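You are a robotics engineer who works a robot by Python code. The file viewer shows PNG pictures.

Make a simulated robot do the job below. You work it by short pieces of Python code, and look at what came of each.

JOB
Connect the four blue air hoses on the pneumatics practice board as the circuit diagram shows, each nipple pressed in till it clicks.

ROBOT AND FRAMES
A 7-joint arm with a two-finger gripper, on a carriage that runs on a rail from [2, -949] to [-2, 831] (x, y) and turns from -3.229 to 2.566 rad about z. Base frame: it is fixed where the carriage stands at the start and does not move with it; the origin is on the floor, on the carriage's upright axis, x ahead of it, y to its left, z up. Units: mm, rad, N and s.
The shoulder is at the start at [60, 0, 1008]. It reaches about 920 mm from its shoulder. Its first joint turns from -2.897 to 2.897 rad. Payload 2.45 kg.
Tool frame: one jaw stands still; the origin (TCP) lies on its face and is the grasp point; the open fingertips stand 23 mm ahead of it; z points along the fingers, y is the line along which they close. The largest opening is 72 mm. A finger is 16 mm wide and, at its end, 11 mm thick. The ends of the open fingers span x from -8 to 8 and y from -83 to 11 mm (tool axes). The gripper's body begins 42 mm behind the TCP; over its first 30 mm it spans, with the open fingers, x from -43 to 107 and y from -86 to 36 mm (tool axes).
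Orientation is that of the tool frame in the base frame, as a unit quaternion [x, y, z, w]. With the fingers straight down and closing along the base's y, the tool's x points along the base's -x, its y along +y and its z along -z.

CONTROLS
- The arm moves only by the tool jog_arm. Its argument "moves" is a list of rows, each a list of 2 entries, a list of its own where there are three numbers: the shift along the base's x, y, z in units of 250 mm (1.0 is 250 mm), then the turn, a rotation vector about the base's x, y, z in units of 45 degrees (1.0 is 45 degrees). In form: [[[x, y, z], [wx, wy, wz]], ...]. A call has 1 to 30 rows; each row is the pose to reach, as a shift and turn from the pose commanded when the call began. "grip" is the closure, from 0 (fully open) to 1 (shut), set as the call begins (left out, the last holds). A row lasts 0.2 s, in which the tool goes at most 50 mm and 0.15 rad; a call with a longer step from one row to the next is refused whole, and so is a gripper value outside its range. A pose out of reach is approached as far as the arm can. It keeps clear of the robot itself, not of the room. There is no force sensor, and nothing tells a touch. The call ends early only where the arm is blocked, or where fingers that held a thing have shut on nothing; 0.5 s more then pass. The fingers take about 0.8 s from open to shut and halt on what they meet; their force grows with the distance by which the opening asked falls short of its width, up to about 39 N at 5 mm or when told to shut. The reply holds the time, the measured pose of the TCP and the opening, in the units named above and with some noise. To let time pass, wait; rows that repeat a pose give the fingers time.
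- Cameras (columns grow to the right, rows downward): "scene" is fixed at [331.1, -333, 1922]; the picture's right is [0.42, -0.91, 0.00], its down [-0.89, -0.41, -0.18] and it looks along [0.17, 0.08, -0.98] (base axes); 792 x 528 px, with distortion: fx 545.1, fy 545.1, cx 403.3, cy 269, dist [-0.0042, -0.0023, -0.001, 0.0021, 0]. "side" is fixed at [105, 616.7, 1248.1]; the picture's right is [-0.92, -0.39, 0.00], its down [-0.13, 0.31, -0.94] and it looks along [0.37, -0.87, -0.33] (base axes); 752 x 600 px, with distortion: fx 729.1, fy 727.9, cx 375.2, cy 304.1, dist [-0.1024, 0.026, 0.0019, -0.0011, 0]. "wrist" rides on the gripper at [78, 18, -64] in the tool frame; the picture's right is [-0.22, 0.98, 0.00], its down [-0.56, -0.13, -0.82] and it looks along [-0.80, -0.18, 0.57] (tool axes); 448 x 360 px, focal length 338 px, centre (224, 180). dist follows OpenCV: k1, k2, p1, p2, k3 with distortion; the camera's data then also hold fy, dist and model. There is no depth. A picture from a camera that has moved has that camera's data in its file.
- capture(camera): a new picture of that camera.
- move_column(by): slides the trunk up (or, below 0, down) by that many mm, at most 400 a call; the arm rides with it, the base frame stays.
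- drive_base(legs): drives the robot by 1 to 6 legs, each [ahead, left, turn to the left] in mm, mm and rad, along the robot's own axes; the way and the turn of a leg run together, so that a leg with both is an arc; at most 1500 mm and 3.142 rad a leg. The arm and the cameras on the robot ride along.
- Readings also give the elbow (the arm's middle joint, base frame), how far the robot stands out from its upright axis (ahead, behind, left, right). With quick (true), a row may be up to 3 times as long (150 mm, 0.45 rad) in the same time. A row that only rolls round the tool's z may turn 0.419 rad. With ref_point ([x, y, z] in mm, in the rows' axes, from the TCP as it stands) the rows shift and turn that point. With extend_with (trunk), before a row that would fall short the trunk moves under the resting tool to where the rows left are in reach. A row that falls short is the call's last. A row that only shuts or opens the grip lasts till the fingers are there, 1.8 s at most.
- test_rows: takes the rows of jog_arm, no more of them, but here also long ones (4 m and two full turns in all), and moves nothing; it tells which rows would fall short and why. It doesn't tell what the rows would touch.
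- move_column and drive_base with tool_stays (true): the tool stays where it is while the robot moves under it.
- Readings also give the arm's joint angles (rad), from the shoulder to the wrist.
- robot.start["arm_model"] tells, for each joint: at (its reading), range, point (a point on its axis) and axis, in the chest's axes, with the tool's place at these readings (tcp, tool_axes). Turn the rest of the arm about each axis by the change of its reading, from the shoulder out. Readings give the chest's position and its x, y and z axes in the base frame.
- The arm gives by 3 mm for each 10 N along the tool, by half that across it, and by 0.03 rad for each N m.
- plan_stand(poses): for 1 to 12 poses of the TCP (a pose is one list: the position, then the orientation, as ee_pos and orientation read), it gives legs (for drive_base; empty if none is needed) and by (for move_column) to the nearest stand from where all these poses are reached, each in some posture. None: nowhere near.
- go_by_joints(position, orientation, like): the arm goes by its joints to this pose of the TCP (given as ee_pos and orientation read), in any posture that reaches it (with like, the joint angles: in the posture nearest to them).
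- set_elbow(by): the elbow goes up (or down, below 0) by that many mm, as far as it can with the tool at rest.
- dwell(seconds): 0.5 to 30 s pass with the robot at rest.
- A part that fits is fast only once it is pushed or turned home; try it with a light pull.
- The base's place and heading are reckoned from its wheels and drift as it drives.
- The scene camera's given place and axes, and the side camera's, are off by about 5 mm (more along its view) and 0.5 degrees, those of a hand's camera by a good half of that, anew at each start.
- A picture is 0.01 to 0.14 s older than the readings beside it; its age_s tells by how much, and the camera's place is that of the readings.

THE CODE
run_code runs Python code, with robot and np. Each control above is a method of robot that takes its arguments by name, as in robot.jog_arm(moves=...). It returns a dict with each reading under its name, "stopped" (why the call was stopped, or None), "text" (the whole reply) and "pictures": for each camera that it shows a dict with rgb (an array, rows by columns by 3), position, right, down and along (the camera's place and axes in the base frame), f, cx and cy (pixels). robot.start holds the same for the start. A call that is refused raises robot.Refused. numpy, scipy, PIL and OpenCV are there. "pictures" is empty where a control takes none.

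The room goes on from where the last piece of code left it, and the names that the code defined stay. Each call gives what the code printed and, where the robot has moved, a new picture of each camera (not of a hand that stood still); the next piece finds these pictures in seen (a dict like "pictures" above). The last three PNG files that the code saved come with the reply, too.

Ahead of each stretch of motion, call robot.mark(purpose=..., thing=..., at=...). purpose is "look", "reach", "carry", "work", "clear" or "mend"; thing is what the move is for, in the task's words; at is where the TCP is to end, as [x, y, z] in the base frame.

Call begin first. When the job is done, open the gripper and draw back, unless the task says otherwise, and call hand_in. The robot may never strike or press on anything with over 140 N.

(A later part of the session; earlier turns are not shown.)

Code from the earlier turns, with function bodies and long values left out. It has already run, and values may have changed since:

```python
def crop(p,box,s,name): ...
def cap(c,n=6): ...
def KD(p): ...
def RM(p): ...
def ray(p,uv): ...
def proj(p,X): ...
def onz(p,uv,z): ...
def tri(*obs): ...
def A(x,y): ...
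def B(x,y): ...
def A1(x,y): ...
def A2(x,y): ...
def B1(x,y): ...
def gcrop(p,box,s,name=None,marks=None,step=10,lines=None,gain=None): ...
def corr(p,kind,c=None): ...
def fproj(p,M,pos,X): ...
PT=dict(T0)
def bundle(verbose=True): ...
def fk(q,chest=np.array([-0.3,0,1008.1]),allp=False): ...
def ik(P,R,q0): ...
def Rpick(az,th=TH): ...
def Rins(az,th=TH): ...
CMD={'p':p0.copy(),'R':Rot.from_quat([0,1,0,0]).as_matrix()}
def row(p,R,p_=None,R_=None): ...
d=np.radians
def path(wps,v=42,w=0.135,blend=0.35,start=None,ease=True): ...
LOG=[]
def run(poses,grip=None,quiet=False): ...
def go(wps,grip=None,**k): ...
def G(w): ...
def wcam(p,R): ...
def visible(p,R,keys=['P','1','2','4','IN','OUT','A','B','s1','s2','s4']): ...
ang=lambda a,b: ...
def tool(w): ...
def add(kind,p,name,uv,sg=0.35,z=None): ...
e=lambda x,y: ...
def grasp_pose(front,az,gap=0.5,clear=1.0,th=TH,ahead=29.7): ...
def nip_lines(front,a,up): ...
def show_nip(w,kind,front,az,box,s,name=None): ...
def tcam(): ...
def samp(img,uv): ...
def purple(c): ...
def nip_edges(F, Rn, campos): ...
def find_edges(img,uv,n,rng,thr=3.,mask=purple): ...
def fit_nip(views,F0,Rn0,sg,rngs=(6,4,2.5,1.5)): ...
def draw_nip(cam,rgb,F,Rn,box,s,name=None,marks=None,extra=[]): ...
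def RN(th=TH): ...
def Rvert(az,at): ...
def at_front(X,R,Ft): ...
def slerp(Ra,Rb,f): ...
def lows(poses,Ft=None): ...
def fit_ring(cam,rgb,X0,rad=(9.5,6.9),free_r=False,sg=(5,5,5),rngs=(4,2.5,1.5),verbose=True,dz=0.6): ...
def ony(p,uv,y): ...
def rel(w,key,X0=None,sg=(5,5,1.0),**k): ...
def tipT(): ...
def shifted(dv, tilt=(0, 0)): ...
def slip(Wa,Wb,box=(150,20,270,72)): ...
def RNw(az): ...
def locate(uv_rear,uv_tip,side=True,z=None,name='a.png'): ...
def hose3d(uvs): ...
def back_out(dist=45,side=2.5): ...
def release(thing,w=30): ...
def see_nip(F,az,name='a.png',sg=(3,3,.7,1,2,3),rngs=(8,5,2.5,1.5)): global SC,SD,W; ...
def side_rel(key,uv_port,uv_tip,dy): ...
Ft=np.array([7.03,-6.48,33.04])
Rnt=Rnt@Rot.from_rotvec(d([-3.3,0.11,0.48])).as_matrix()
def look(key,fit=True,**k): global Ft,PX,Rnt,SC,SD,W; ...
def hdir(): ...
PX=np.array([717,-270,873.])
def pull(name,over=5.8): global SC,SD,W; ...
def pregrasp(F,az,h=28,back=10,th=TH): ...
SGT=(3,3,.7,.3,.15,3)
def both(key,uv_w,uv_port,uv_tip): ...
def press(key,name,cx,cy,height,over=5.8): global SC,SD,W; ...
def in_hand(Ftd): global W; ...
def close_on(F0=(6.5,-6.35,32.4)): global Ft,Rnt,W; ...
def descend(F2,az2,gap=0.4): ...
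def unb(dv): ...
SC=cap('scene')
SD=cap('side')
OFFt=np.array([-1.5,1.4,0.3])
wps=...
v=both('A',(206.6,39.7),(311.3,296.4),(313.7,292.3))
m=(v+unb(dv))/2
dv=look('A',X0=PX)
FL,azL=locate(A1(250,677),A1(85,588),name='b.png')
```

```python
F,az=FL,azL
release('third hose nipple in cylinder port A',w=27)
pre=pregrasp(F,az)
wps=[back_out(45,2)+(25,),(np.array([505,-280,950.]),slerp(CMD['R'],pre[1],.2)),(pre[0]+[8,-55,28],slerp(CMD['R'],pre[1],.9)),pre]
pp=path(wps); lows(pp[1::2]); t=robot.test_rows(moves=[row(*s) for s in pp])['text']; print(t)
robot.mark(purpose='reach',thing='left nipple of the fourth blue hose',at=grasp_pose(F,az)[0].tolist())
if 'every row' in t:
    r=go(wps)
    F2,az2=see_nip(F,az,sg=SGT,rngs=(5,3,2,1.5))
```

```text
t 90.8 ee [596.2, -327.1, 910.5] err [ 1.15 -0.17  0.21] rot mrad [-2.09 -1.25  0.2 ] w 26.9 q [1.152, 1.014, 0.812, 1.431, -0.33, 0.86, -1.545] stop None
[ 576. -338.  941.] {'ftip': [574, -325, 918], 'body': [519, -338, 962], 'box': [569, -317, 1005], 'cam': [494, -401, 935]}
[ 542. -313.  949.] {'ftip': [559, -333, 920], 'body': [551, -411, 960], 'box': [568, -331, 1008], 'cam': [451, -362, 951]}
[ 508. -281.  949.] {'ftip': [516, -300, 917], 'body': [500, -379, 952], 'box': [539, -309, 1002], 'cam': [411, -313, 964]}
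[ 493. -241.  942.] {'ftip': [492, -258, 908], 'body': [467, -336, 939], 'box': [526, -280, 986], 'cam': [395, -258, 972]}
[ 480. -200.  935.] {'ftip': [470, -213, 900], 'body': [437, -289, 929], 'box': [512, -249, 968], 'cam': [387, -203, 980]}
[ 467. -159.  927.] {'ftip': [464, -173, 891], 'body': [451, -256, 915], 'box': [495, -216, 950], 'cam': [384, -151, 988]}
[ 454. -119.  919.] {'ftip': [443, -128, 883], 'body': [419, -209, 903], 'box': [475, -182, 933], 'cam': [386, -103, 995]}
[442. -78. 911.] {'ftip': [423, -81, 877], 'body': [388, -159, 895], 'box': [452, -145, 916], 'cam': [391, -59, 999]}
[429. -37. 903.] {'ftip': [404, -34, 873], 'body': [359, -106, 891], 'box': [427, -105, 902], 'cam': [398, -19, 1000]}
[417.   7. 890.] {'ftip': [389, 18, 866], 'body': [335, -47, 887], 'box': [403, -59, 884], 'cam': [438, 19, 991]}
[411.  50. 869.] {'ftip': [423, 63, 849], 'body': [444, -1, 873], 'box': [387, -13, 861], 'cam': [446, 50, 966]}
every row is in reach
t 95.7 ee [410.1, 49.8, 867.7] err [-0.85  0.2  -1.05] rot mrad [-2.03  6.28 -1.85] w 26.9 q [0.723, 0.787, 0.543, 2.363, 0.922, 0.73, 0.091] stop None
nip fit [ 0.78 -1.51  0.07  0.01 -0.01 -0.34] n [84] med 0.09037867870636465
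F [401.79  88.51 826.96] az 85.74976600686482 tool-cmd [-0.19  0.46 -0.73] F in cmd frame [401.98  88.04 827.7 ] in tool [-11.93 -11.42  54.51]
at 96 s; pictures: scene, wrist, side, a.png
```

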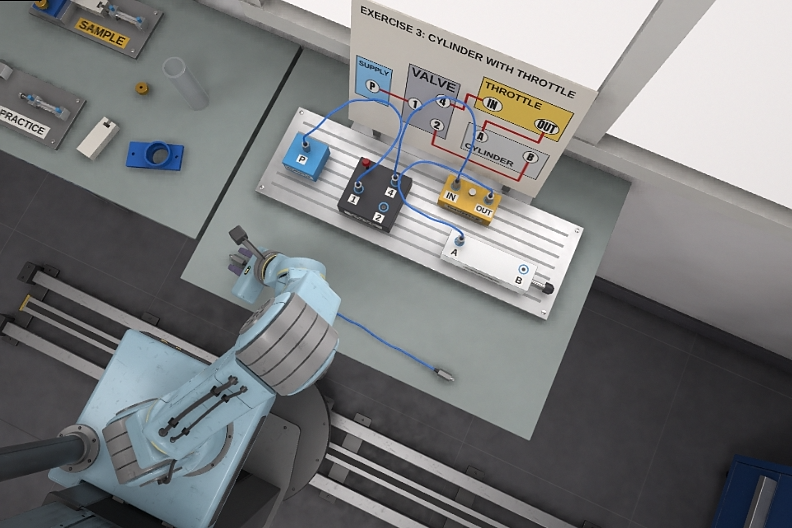

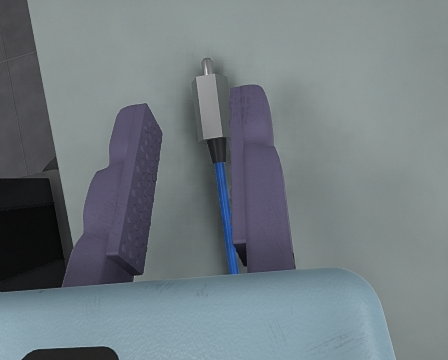

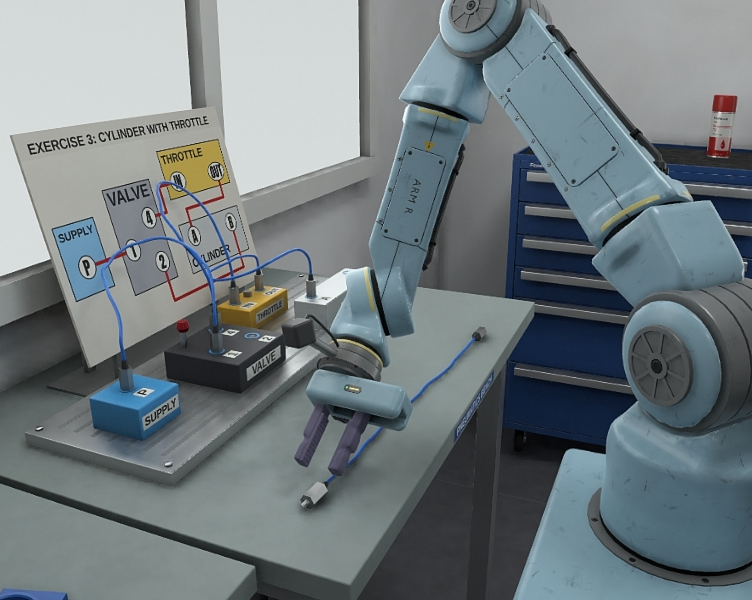

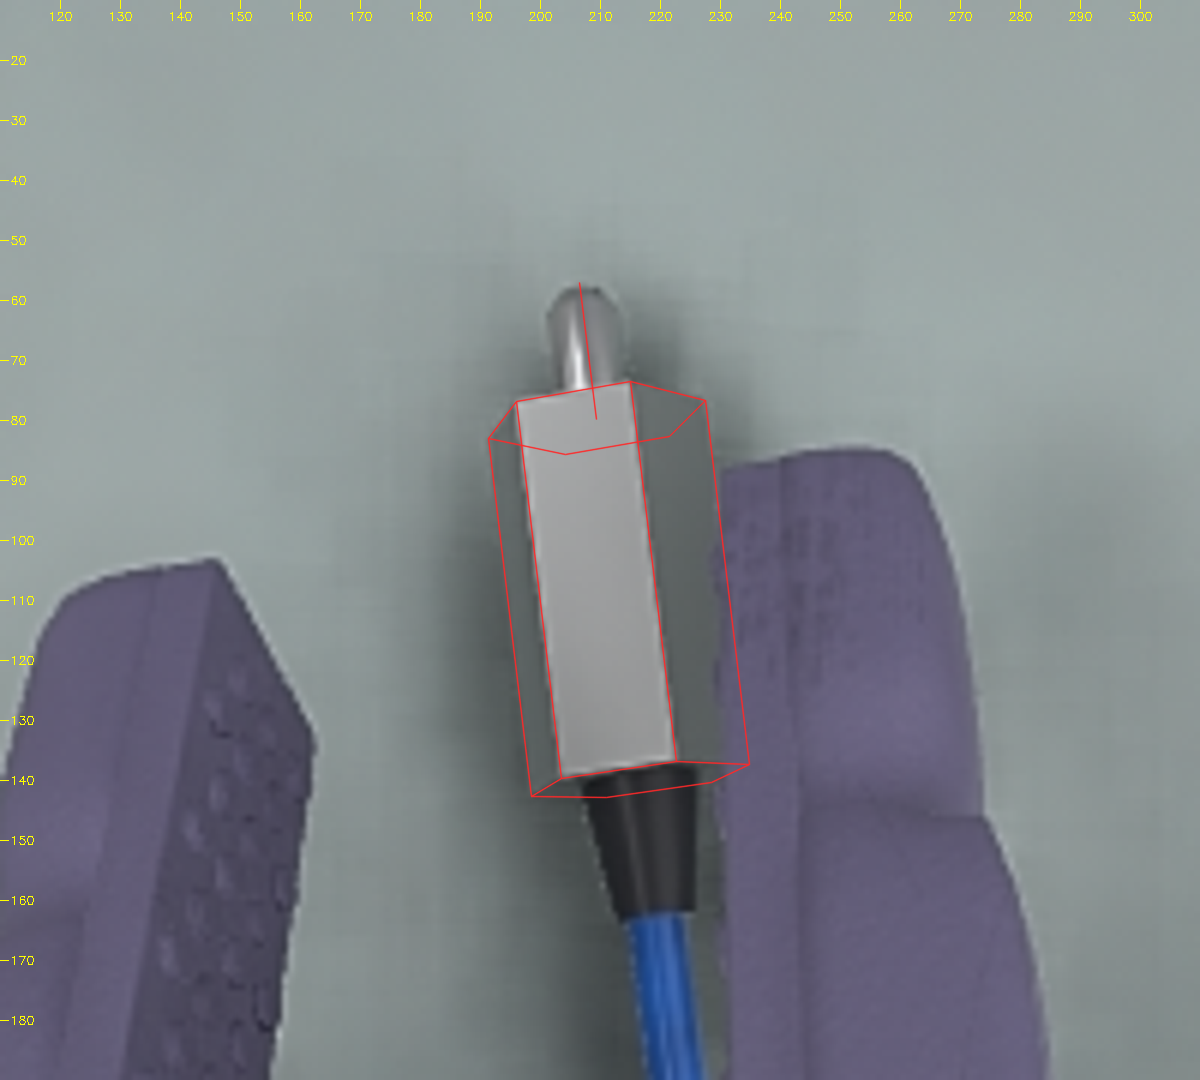

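```python
r=descend(F2,az2,gap=0.5)
Ftd=RN()@[-8.6,29.7,-13.4]; Fq,Rq=in_hand(Ftd)
ok=np.linalg.norm(Fq-Ftd)<2.2 and ang(Rq,RN())<d(4)
if ok: ok=close_on(Fq*[1,0,1]+[0,-6.4,0])
print(ok)
AZ=d(-10); Ri=Rvert(AZ,Rnt[:,1]); Fw=CMD['p']+CMD['R']@Ft; Rg=CMD['R']; hv=np.array([np.cos(AZ),np.sin(AZ),0])
OFFt=np.array([-2.2,0.6,0.5])
wps=[at_front(Fw+[6,-7,32],Rg,Ft)+(22,),at_front([475,-25,900],slerp(Rg,Ri,.35),Ft),at_front([540,-120,915],slerp(Rg,Ri,.78),Ft),at_front([583,-149,908],slerp(Rg,Ri,.98),Ft),at_front(PT['2']+OFFt-5*hv+[0,0,16],Ri,Ft)+(15,)]
t=robot.test_rows(moves=[row(*s) for s in path(wps)])['text']; print(t); lows(path(wps)[-11:],Ft)
```

```text
t 96.8 ee [408.6, 57.9, 840.3] err [ 0.27  0.11 -0.45] rot mrad [-2.1   3.88 -3.59] w 26.9 q [0.716, 0.878, 0.553, 2.367, 1.023, 0.646, 0.002] stop None
nip fit [-1.11  0.06  0.26 -0.27 -0.01  0.31] n [74] med 0.13337707856658856
nipple in tool: side, ahead, up [ -9.71  29.76 -13.14]
t 97.6 ee [408.4, 58.0, 840.5] err [ 0.07  0.21 -0.25] rot mrad [-2.1   3.88 -3.59] w 14.6 q [0.716, 0.876, 0.553, 2.367, 1.023, 0.646, 0.002] stop None
nip fit [-0.03 -0.14  0.18 -0.09 -0.95  0.08] n [57] med 0.11963895438590517
Ft [ 6.37 -6.43 31.7 ] [ -6.43  29.62 -12.96] [ 0.57 -0.    0.82]
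True
every row is in reach
[498. -60. 904.] {'ftip': [488, -88, 902], 'body': [448, -153, 943], 'box': [509, -130, 967], 'cam': [439, -20, 999]}
[507. -74. 906.] {'ftip': [500, -102, 906], 'body': [462, -167, 950], 'box': [519, -138, 975], 'cam': [440, -31, 993]}
[517. -88. 908.] {'ftip': [499, -106, 910], 'body': [438, -149, 955], 'box': [528, -145, 983], 'cam': [441, -43, 987]}
[ 527. -102.  911.] {'ftip': [511, -121, 913], 'body': [450, -165, 958], 'box': [537, -151, 991], 'cam': [442, -57, 981]}
[ 537. -116.  914.] {'ftip': [522, -136, 916], 'body': [462, -180, 961], 'box': [545, -157, 998], 'cam': [445, -71, 974]}
[ 550. -127.  913.] {'ftip': [536, -148, 916], 'body': [476, -193, 961], 'box': [554, -161, 1001], 'cam': [451, -84, 963]}
[ 563. -136.  911.] {'ftip': [551, -158, 915], 'body': [491, -203, 959], 'box': [564, -162, 1002], 'cam': [459, -97, 951]}
[ 577. -145.  909.] {'ftip': [566, -167, 914], 'body': [506, -213, 958], 'box': [574, -163, 1001], 'cam': [467, -110, 939]}
[ 590. -151.  904.] {'ftip': [579, -173, 910], 'body': [520, -219, 954], 'box': [584, -165, 997], 'cam': [478, -119, 929]}
[ 602. -154.  897.] {'ftip': [592, -176, 903], 'body': [533, -223, 947], 'box': [595, -167, 990], 'cam': [490, -123, 920]}
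[ 609. -156.  893.] {'ftip': [598, -178, 899], 'body': [539, -224, 944], 'box': [601, -168, 987], 'cam': [496, -126, 916]}
at 98 s; pictures: scene, wrist, side, a.png, c.png
```

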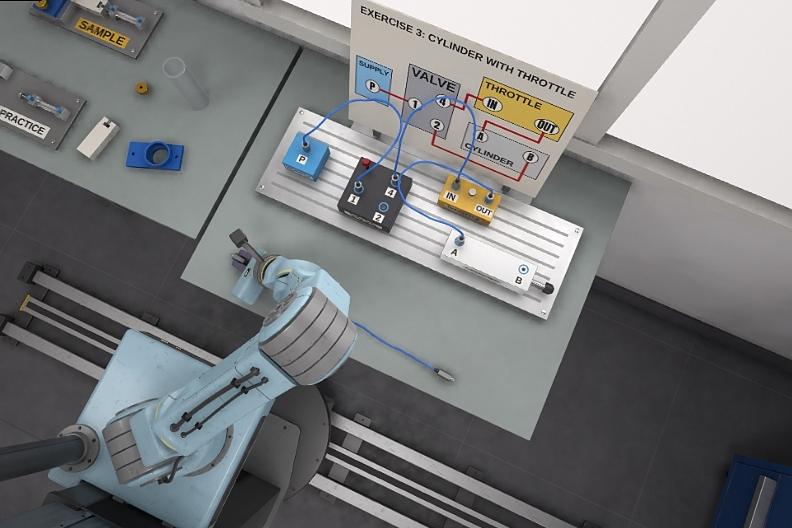

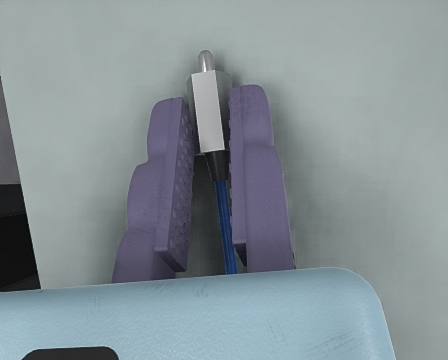

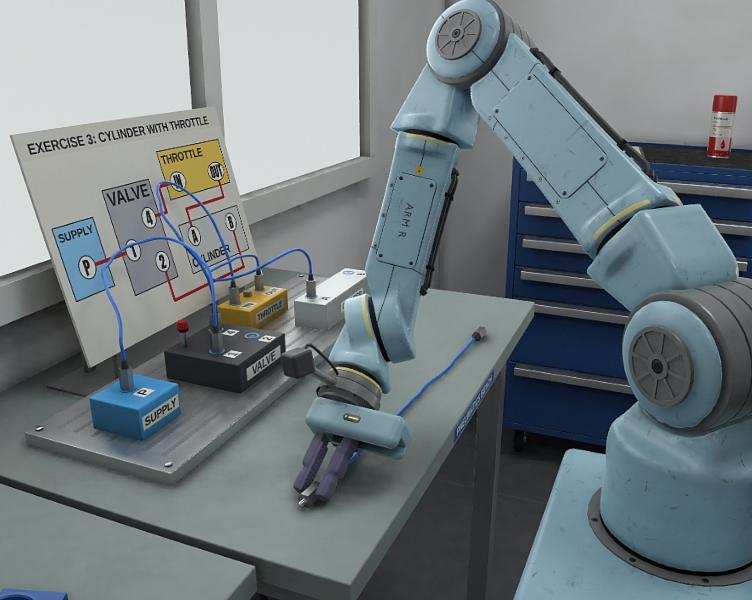

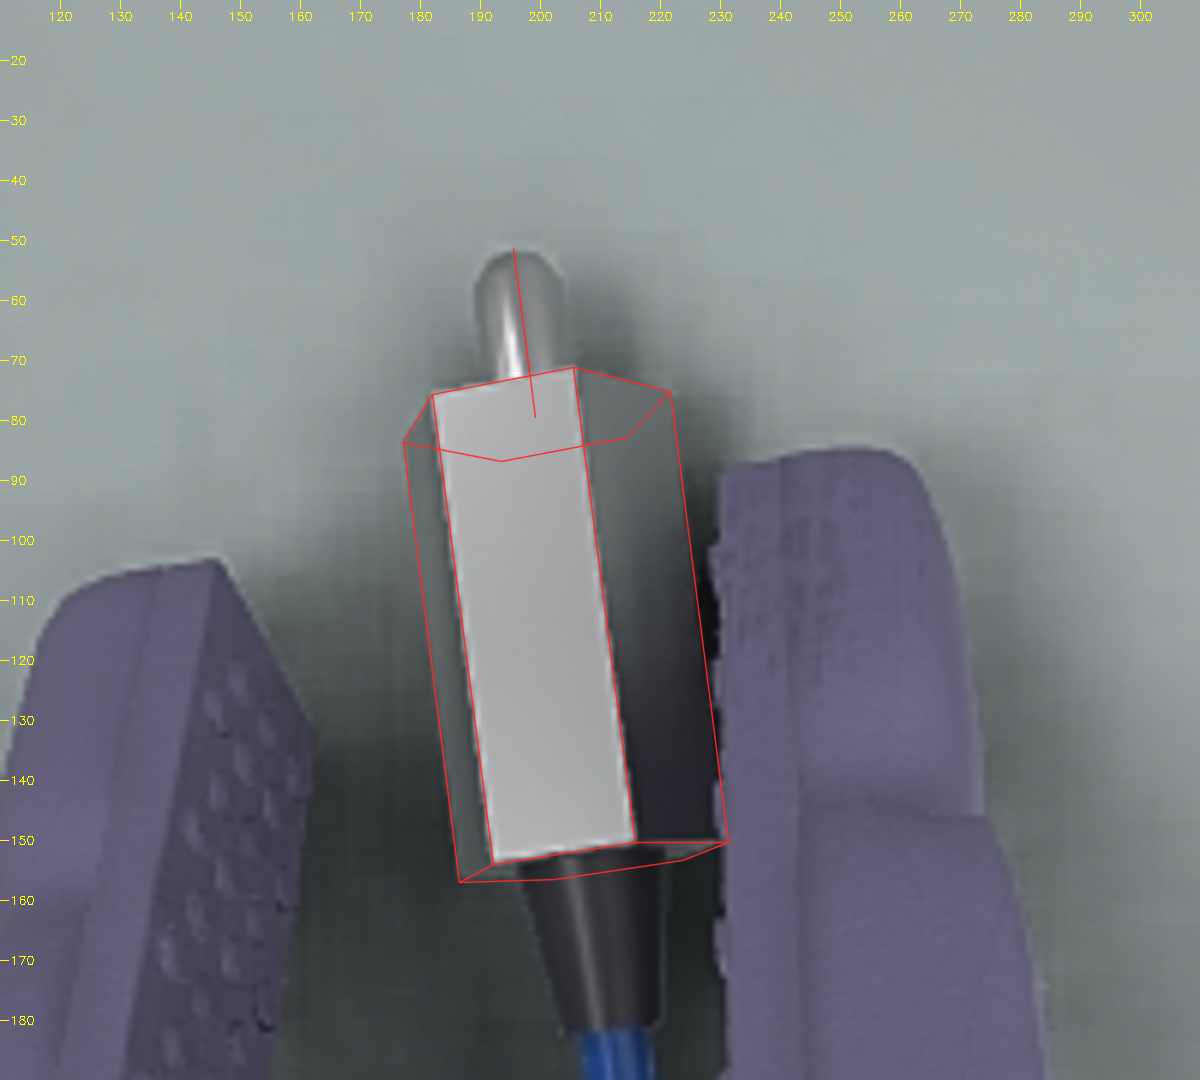

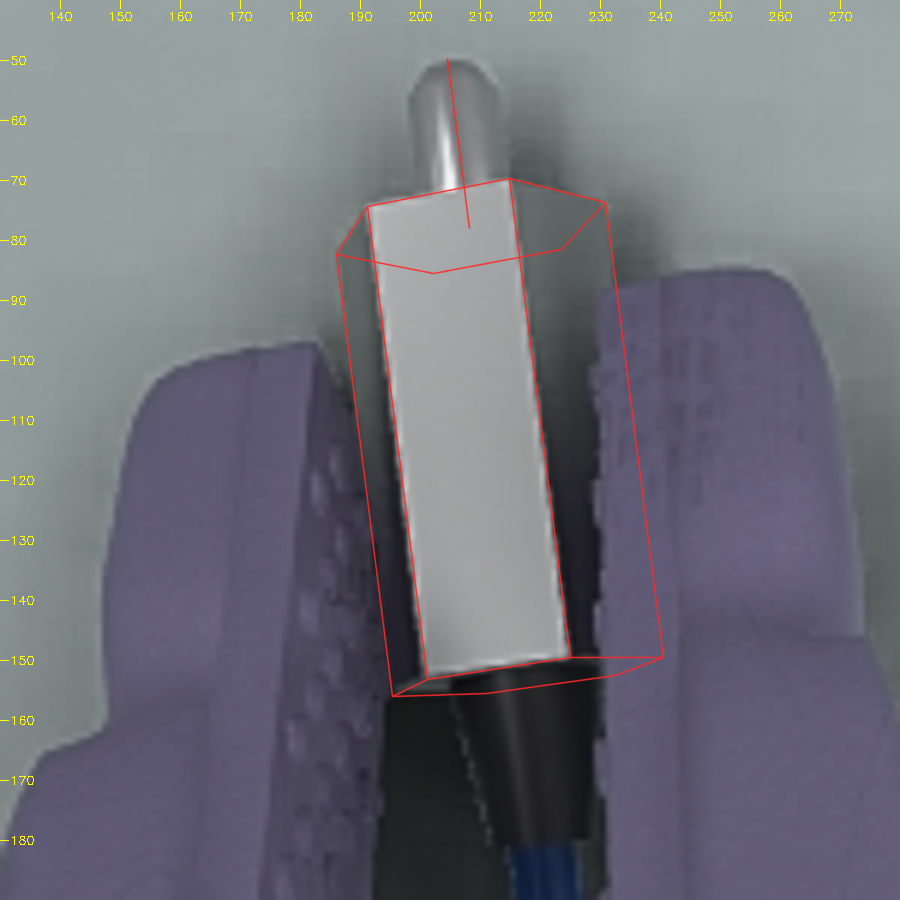

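```python
robot.mark(purpose='carry',thing='fourth hose nipple to valve port 2',at=at_front(PT['2'],Ri,Ft)[0].tolist())
r=go(wps)
dv=look('2',X0=PT['2']+OFFt,rngs=(8,4,2.5,1.5)); print(unb(dv))
```

```text
t 102.1 ee [598.0, -146.5, 923.4] err [0.99 0.52 0.44] rot mrad [-2.4   1.74 -2.24] w 14.6 q [0.374, 0.576, 0.117, 2.018, -0.045, -0.063, -0.042] stop None
nip fit [ 0.1  -0.03 -0.02  0.01  0.48 -0.56] n [41] med 0.0820208073820924
Ft [ 6.34 -6.33 31.69] [0.57 0.01 0.82]
ring [-0.93  0.76  0.05 10.2   7.12] [72, 72] med 0.15
port [ 612.62 -155.66  877.35] tip [ 609.1  -153.77  883.86] port-tip [ 3.52 -1.89 -6.5 ] axis [0.   0.42]
[ 4.72 -2.36 -7.07]
at 102 s; pictures: scene, wrist, side, a.png
```

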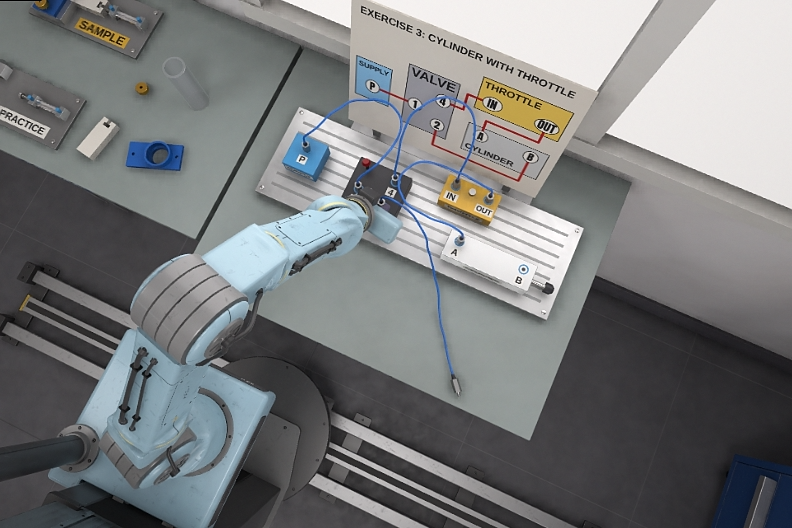

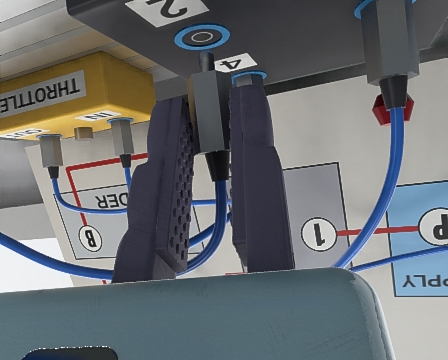

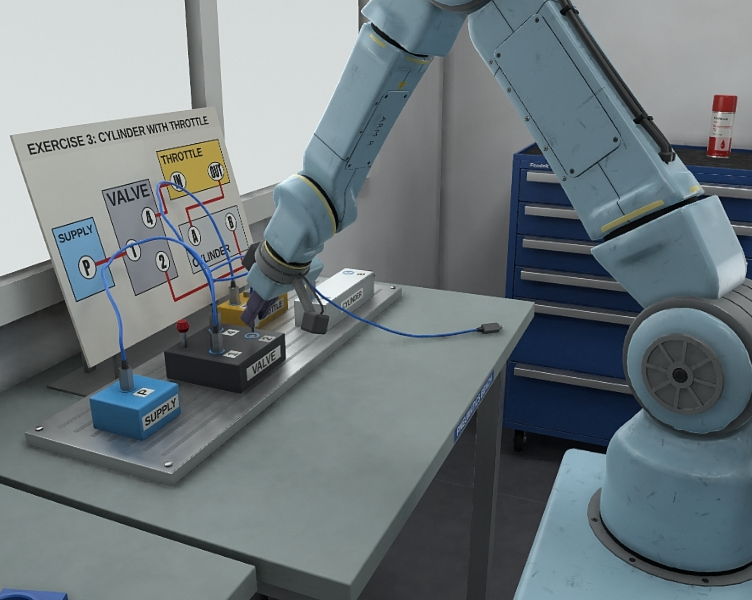

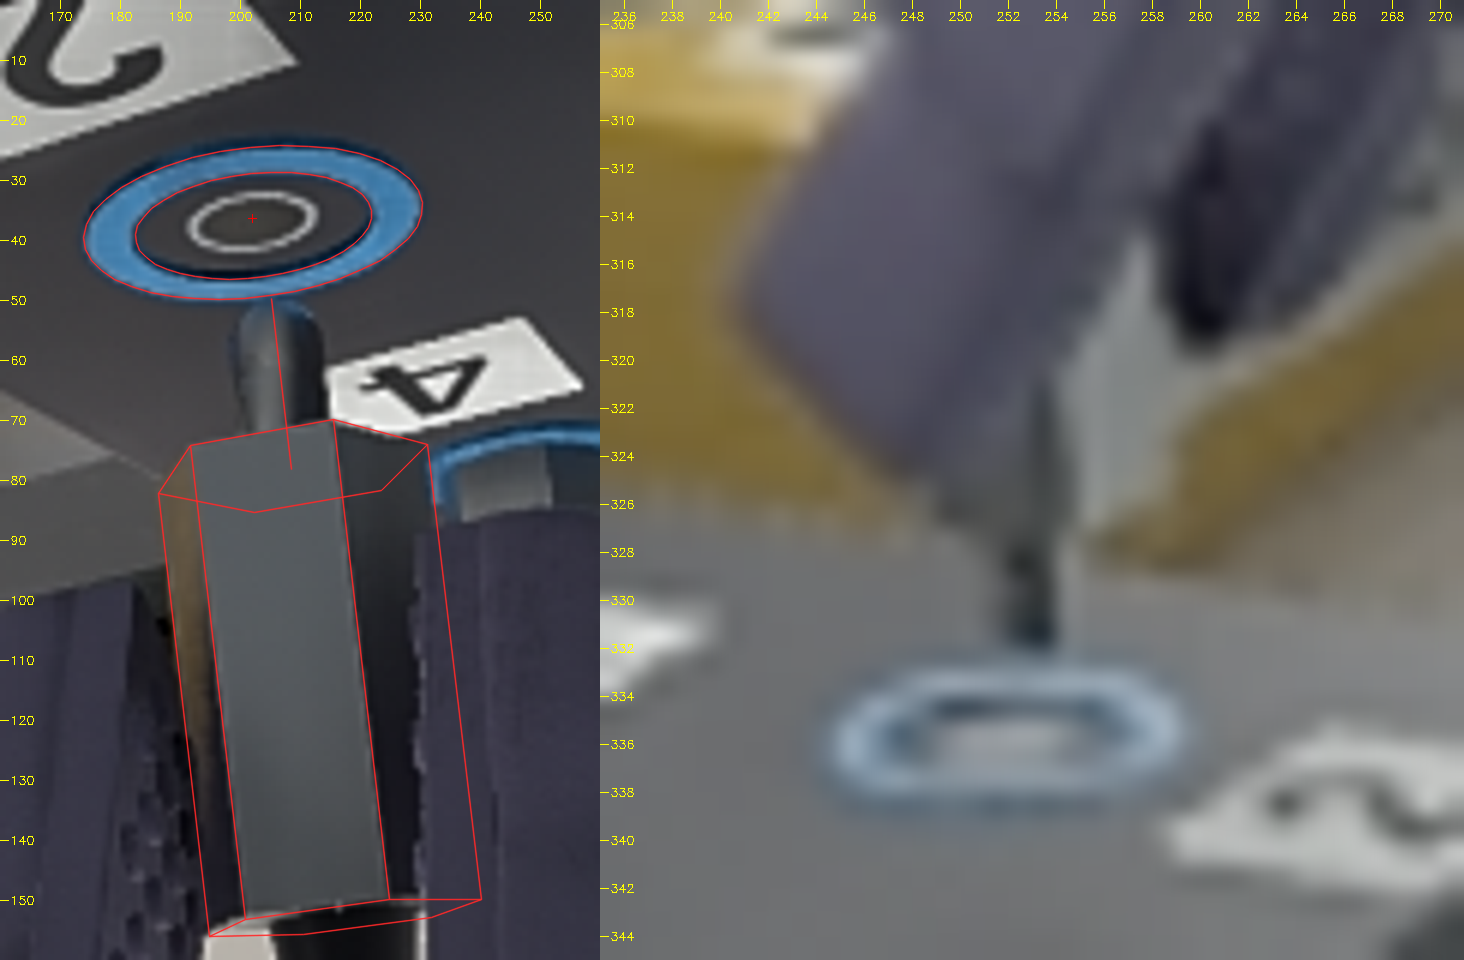

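```python
v=both('2',(202.0,36.7),(251.9,335.7),(253.6,332.5)); m=(v+unb(dv))/2
r=go([shifted([m[0],m[1],m[2]+2.8],(0,.2))],v=7)
dv=look('2',X0=PX); print(unb(dv))
```

```text
both [ 4.61 -2.34 -6.89] [0.01 0.11 0.06 0.61]
t 102.7 ee [603.3, -147.6, 917.6] err [ 1.62  1.63 -1.15] rot mrad [ 0.01  4.35 -4.63] w 14.6 q [0.374, 0.593, 0.115, 2.002, -0.045, -0.063, -0.042] stop None
nip fit [-0.02 -0.    0.03  0.04  0.3  -0.03] n [43] med 0.09647062782289965
Ft [ 6.37 -6.35 31.66] [0.57 0.01 0.82]
ring [ 0.54 -1.39 -0.46 10.2   7.12] [65, 67] med 0.25
port [ 613.16 -157.05  876.89] tip [ 615.19 -157.55  877.86] port-tip [-2.04  0.51 -0.97] axis [-0.15  0.41]
[-0.83  0.04 -1.52]
at 103 s; pictures: scene, wrist, side, a.png
```

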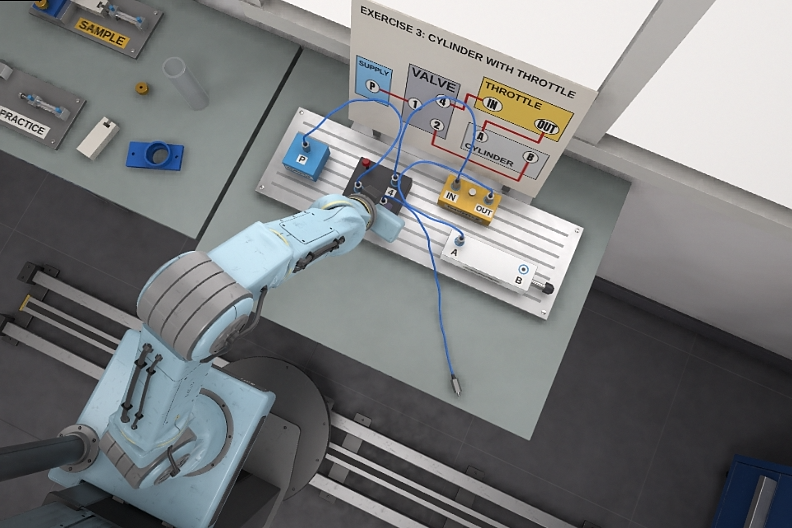

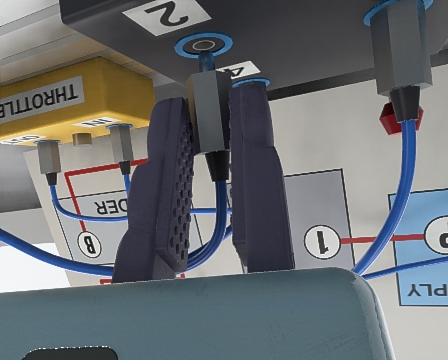

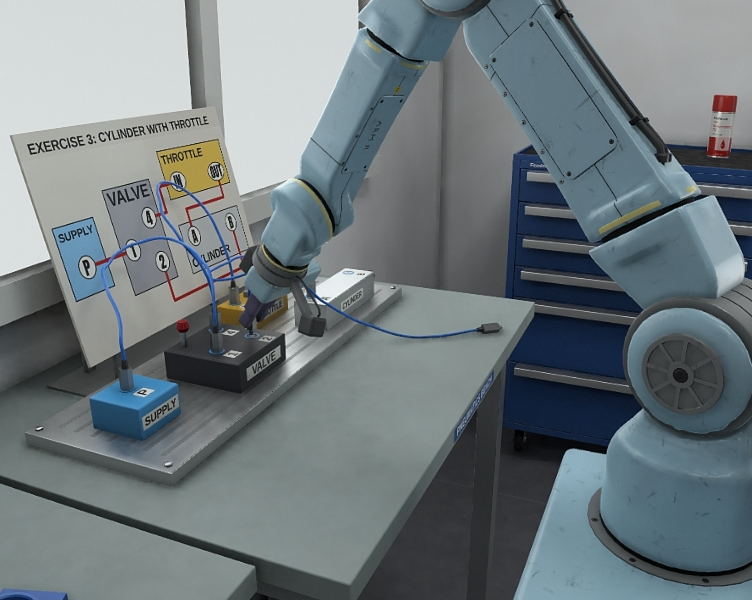

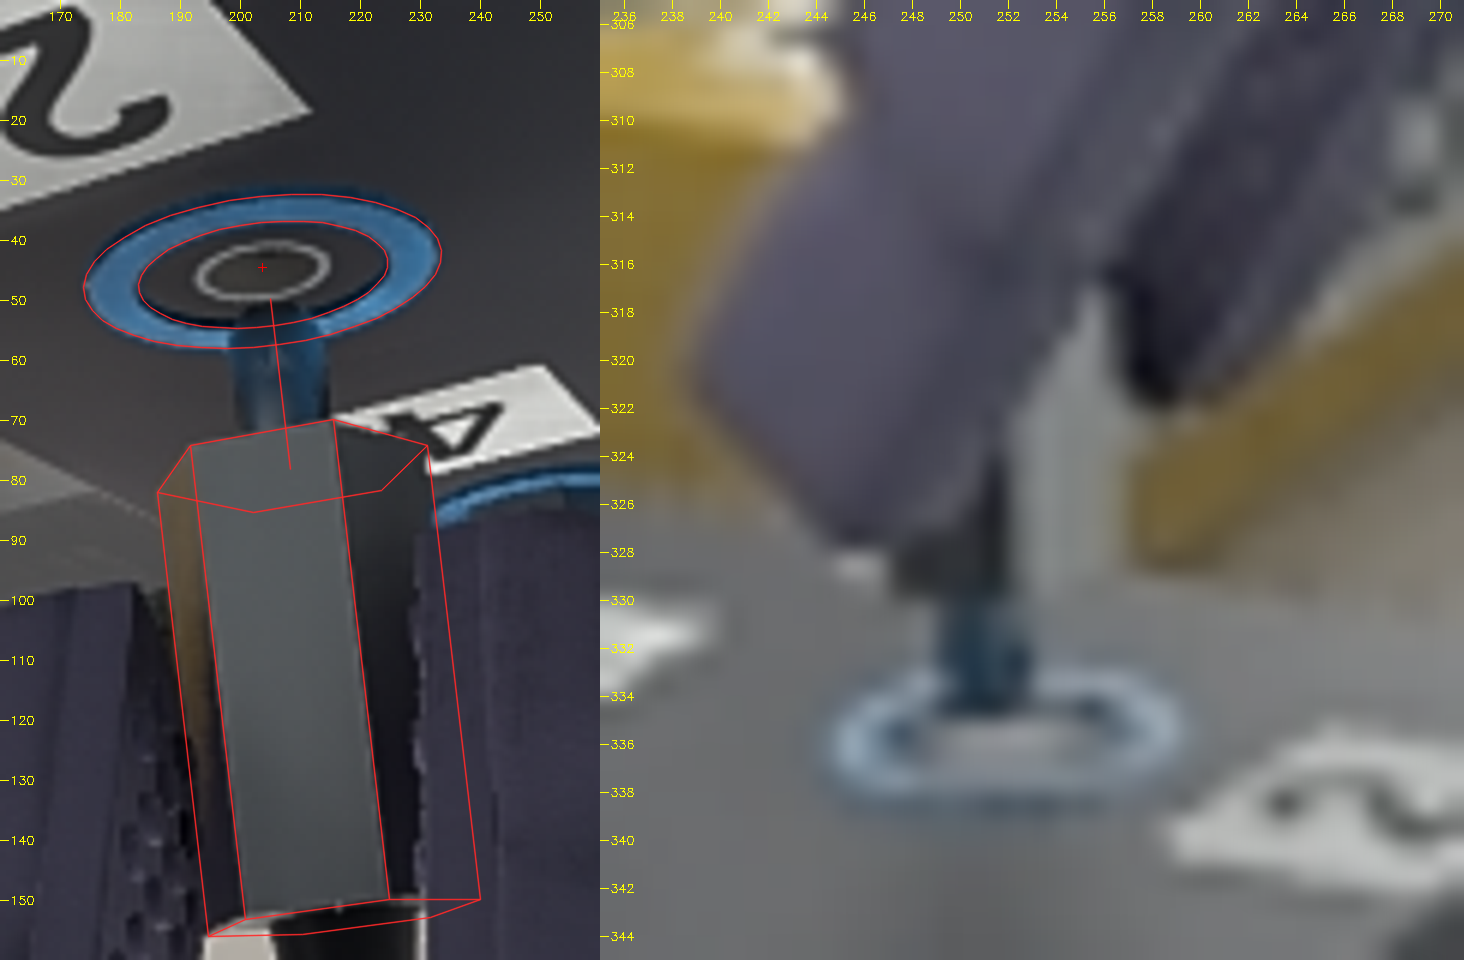

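```python
if press('2','valve port 2',-.9,0,1.6): pull('valve port 2')
gcrop(SC,(425,355,490,410),16,'b.png',step=5); gcrop(SD,(455,305,520,350),16,'c.png',step=5)
```

```text
t 104.1 ee [602.5, -148.1, 906.3] err [0.54 1.34 4.95] rot mrad [ 1.68 -6.58  0.31] w 14.6 q [0.372, 0.618, 0.112, 2.011, -0.035, -0.112, -0.031] stop None
depth 9.635021894005058
t 104.7 ee [602.7, -148.3, 906.5] err [ 1.92  0.93 -3.25] rot mrad [ 6.84  1.84 -0.28] w 14.6 q [0.384, 0.614, 0.124, 2.009, -0.044, -0.096, -0.035] stop None
shift of block, of nipple in the hand picture (mm): [(array([ 0.04, -0.32]), 1.0), (array([-0.01,  0.24]), 0.99)]
at 105 s; pictures: scene, wrist, side, a.png, b.png, c.png
```

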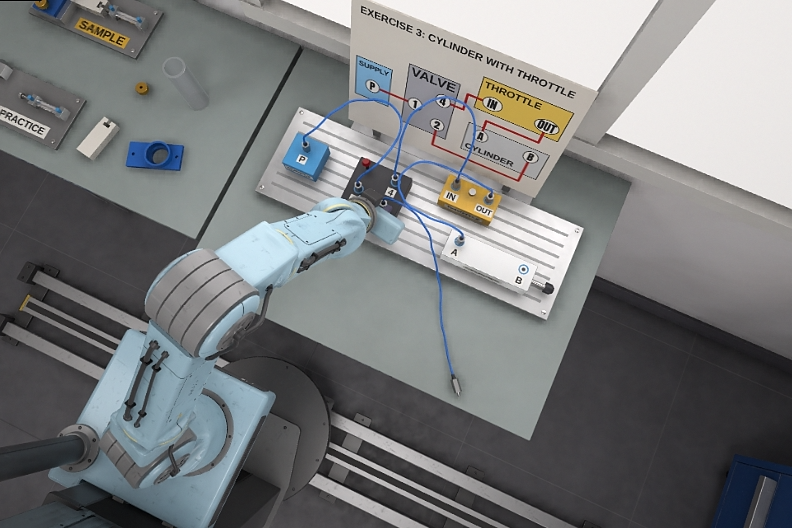

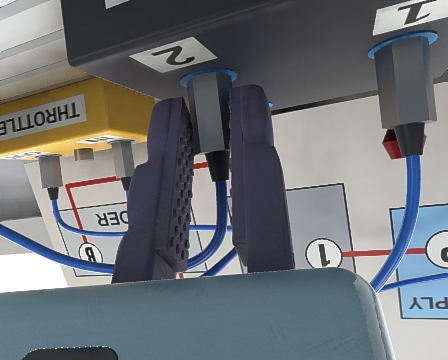

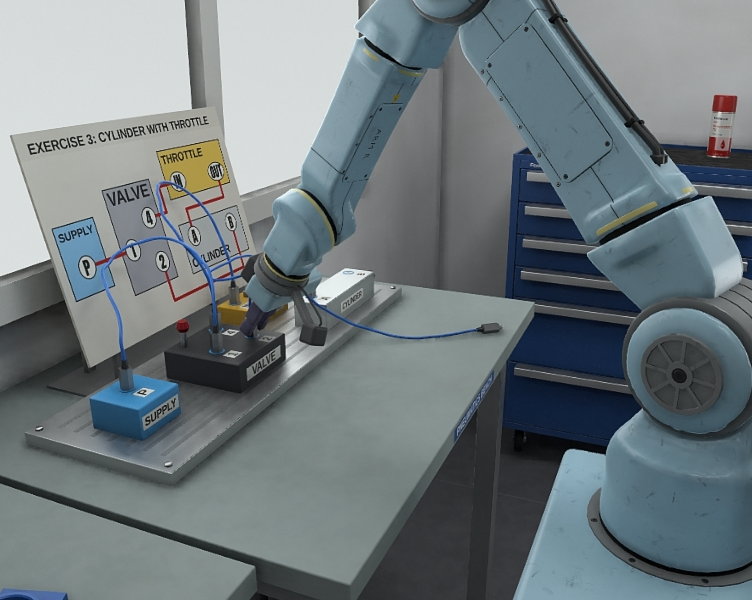

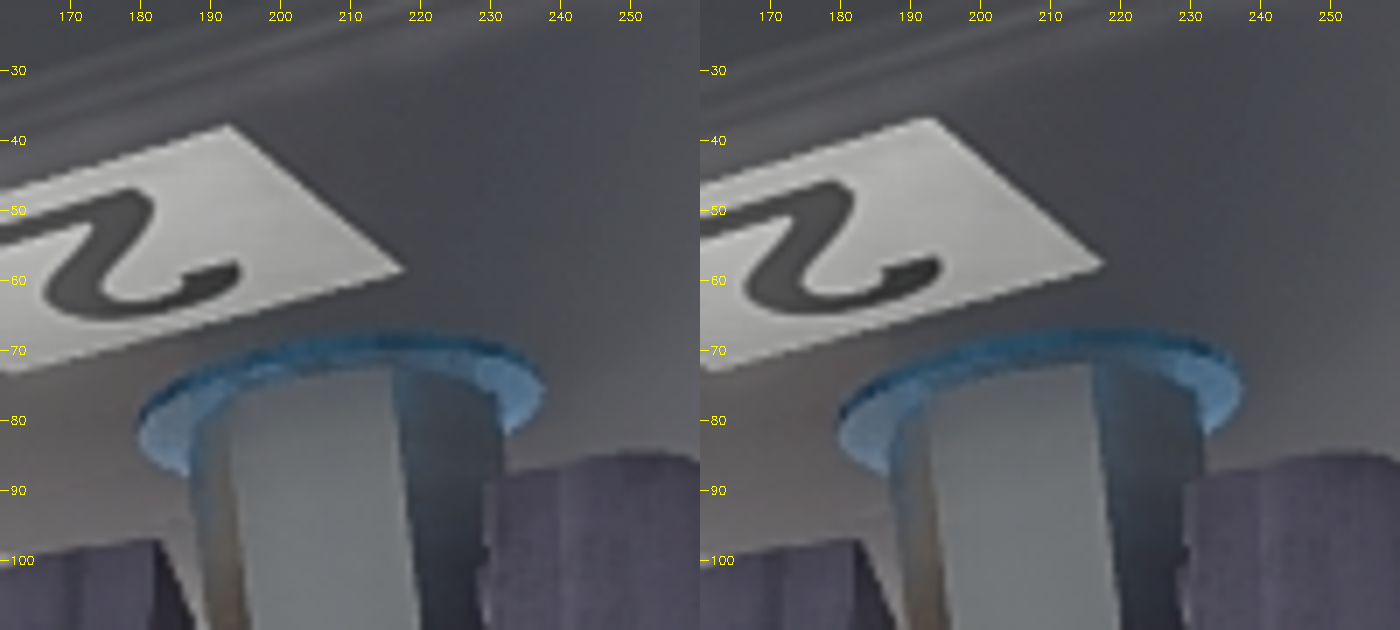

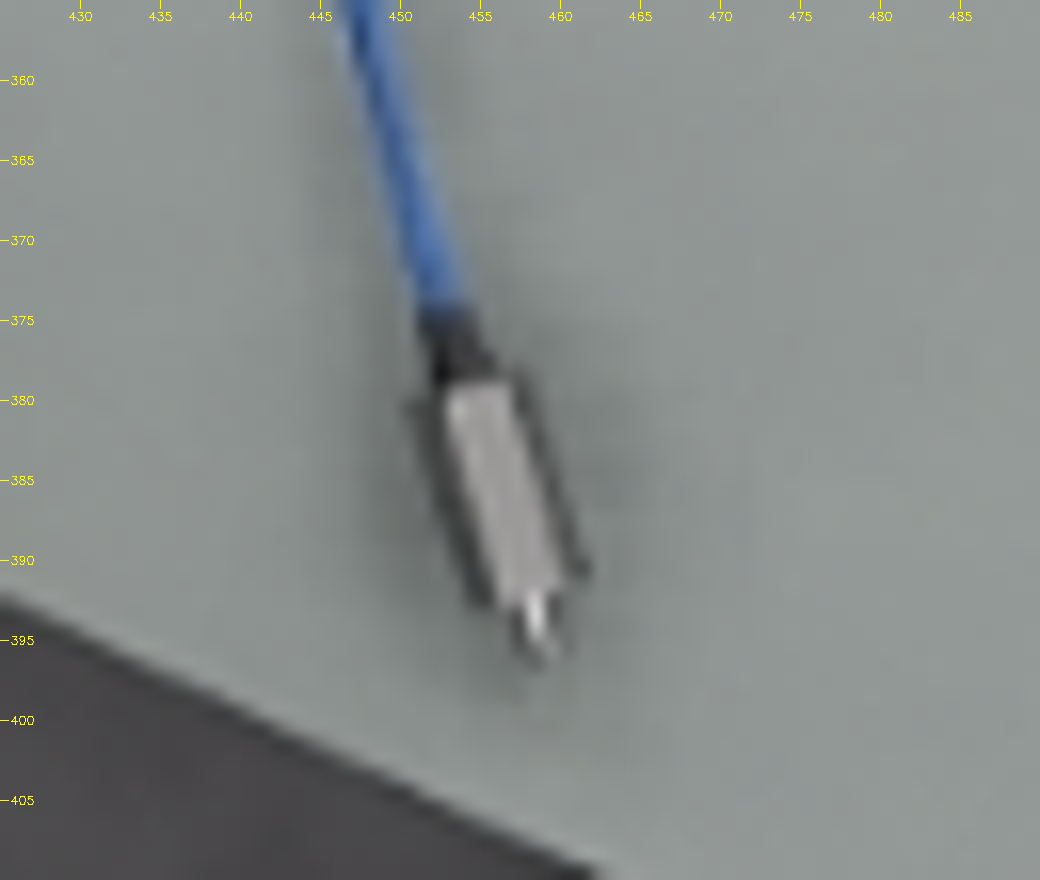

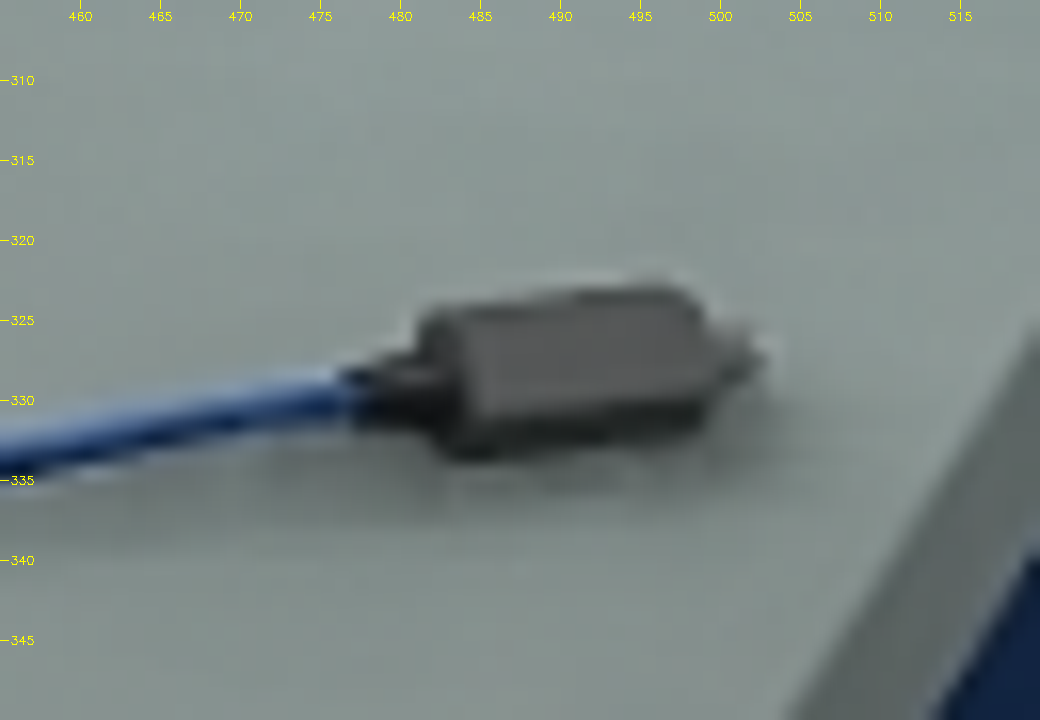

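```python
F,az=locate((452.7,374.3),(459,396.5))
hose3d([(400,211),(420,225),(432,250),(439,280),(441,310),(444,345)])
pre=pregrasp(F,az)
wps=[back_out(50,2)+(25,),(np.array([500,-230,960.]),slerp(CMD['R'],pre[1],.3)),(pre[0]+[32,38,32],slerp(CMD['R'],pre[1],.88)),pre]
pp=path(wps); lows(pp[1::2]); print(robot.test_rows(moves=[row(*s) for s in pp+[grasp_pose(F,az)]])['text'])
q=np.array(LOG[-1][2]['joint angles'])
for P,R in pp+[grasp_pose(F,az)]: q,e=ik(P,R,q)
print(q,e)
```

```text
len 44.59669627335129 [ 345.21 -443.    827.  ] -140.21826753613524
nip fit [-0.56  0.58 -0.5   0.07  0.82  0.16] n [80, 64] med 0.08548106366087488
[ 345.12 -443.8   826.5 ] -140.0607431469265
(400, 211) []
(420, 225) []
(432, 250) [[574, -282, 882]]
(439, 280) [[532, -319, 845]]
(441, 310) [[480, -347, 826]]
(444, 345) [[418, -382, 823]]
[ 579. -145.  942.] {'ftip': [587, -135, 918], 'body': [542, -102, 962], 'box': [590, -126, 1005], 'cam': [477, -123, 935]}
[ 544. -178.  954.] {'ftip': [547, -169, 929], 'body': [508, -136, 980], 'box': [565, -155, 1014], 'cam': [441, -164, 966]}
[ 507. -222.  959.] {'ftip': [503, -215, 933], 'body': [473, -183, 990], 'box': [538, -193, 1011], 'cam': [415, -186, 990]}
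[ 478. -261.  947.] {'ftip': [483, -253, 922], 'body': [496, -214, 981], 'box': [518, -225, 988], 'cam': [392, -232, 998]}
[ 452. -298.  931.] {'ftip': [450, -291, 906], 'body': [471, -247, 957], 'box': [495, -255, 960], 'cam': [377, -273, 999]}
[ 425. -335.  916.] {'ftip': [417, -331, 891], 'body': [445, -281, 934], 'box': [469, -286, 931], 'cam': [366, -313, 998]}
[ 397. -373.  898.] {'ftip': [383, -372, 875], 'body': [414, -316, 908], 'box': [438, -320, 899], 'cam': [357, -351, 990]}
[ 367. -409.  869.] {'ftip': [349, -409, 849], 'body': [381, -350, 873], 'box': [429, -383, 861], 'cam': [343, -384, 966]}
every row is in reach
[ 0.46  0.96 -0.29  1.75 -1.2   1.11 -0.93] 0.0041175486402137635
at 105 s; pictures: scene, wrist, side, a.png
```

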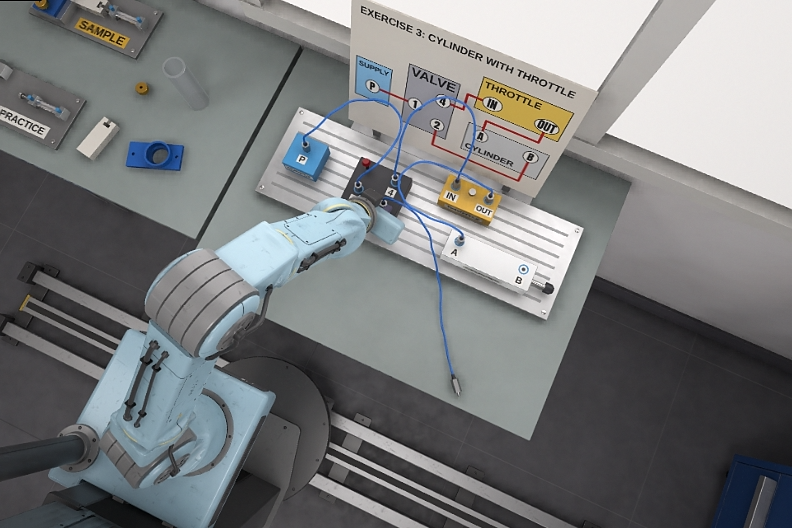

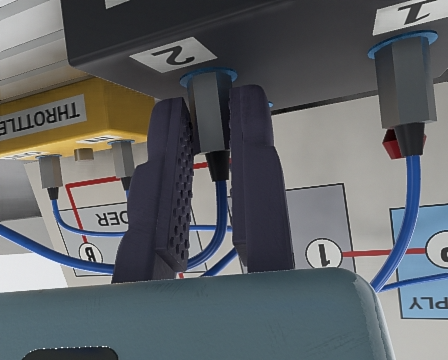

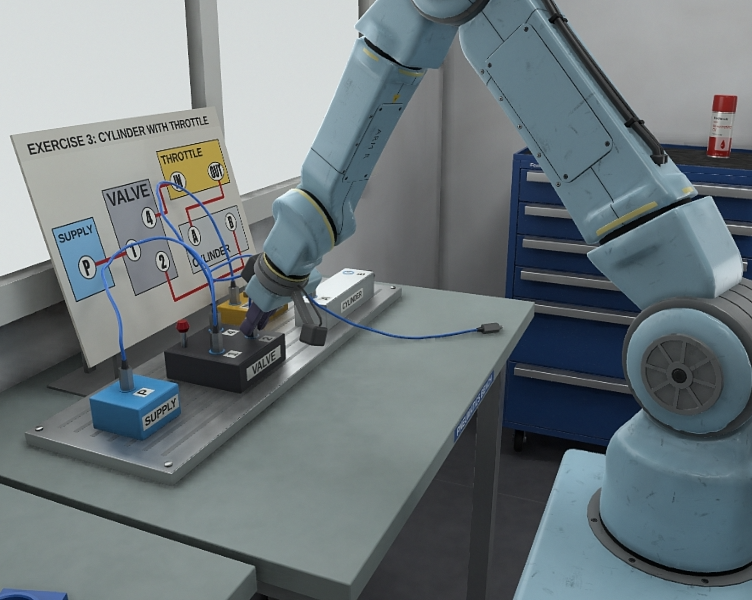

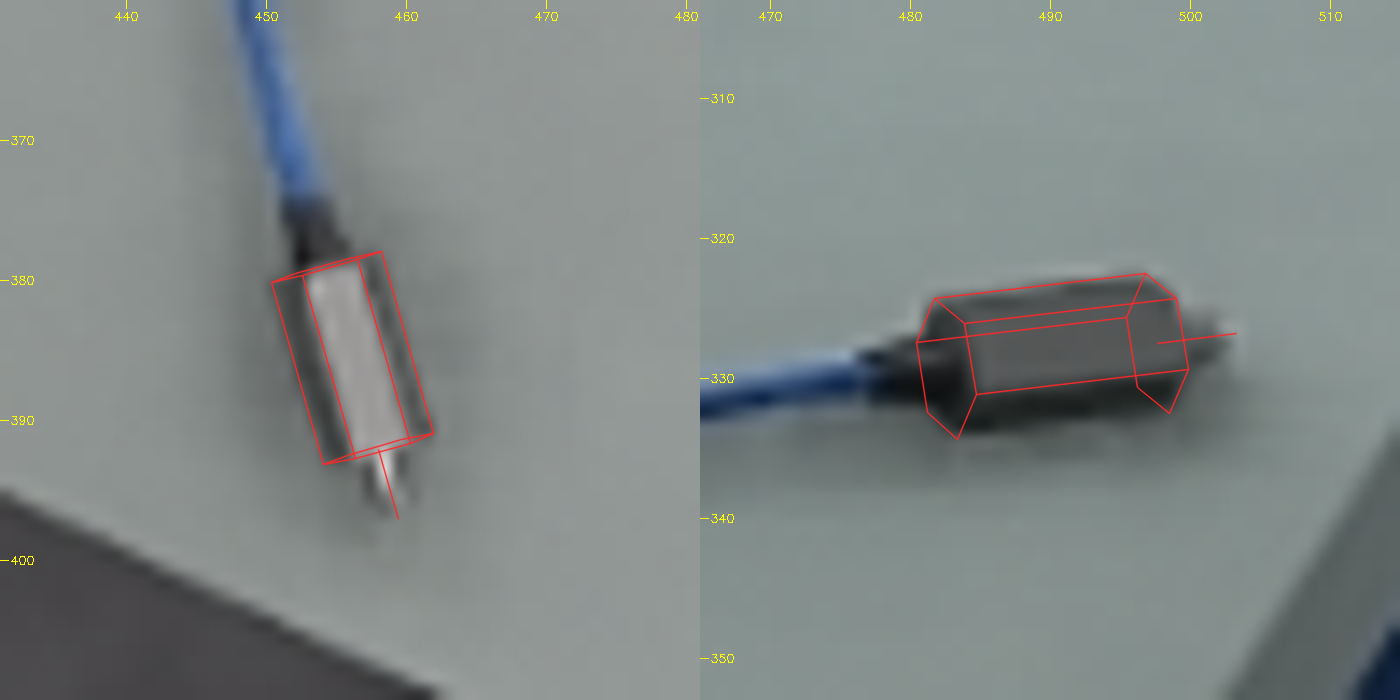

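```python
F=F+[-.8,2.8,.5]
release('fourth hose nipple in valve port 2',w=27)
pre=pregrasp(F,az)
wps=[back_out(50,2)+(25,),(np.array([500,-230,958.]),slerp(CMD['R'],pre[1],.3)),(pre[0]+[32,38,32],slerp(CMD['R'],pre[1],.88)),pre]
robot.mark(purpose='reach',thing='other nipple of the fourth blue hose',at=grasp_pose(F,az)[0].tolist())
r=go(wps)
F2,az2=see_nip(F,az,sg=SGT,rngs=(5,3,2,1.5))
```

```text
t 105.4 ee [602.1, -148.5, 907.7] err [ 0.16 -0.08  0.45] rot mrad [ 3.36 -2.29  2.87] w 27.2 q [0.38, 0.614, 0.12, 2.011, -0.042, -0.101, -0.037] stop None
t 109.1 ee [367.3, -406.6, 867.0] err [ 0.62 -0.73 -1.75] rot mrad [-1.42 -2.69  1.36] w 27.2 q [0.457, 0.89, -0.257, 1.773, -1.229, 1.176, -0.956] stop None
nip fit [-1.24  0.83  0.54  0.03  0.04  0.78] n [83] med 0.11296840263106632
F [ 344.48 -442.48  827.54] az -139.2764267912175 tool-cmd [1.34 0.14 0.  ] F in cmd frame [ 343.14 -442.62  827.54] in tool [ -9.83 -12.99  57.78]
at 109 s; pictures: scene, wrist, side, a.png
```

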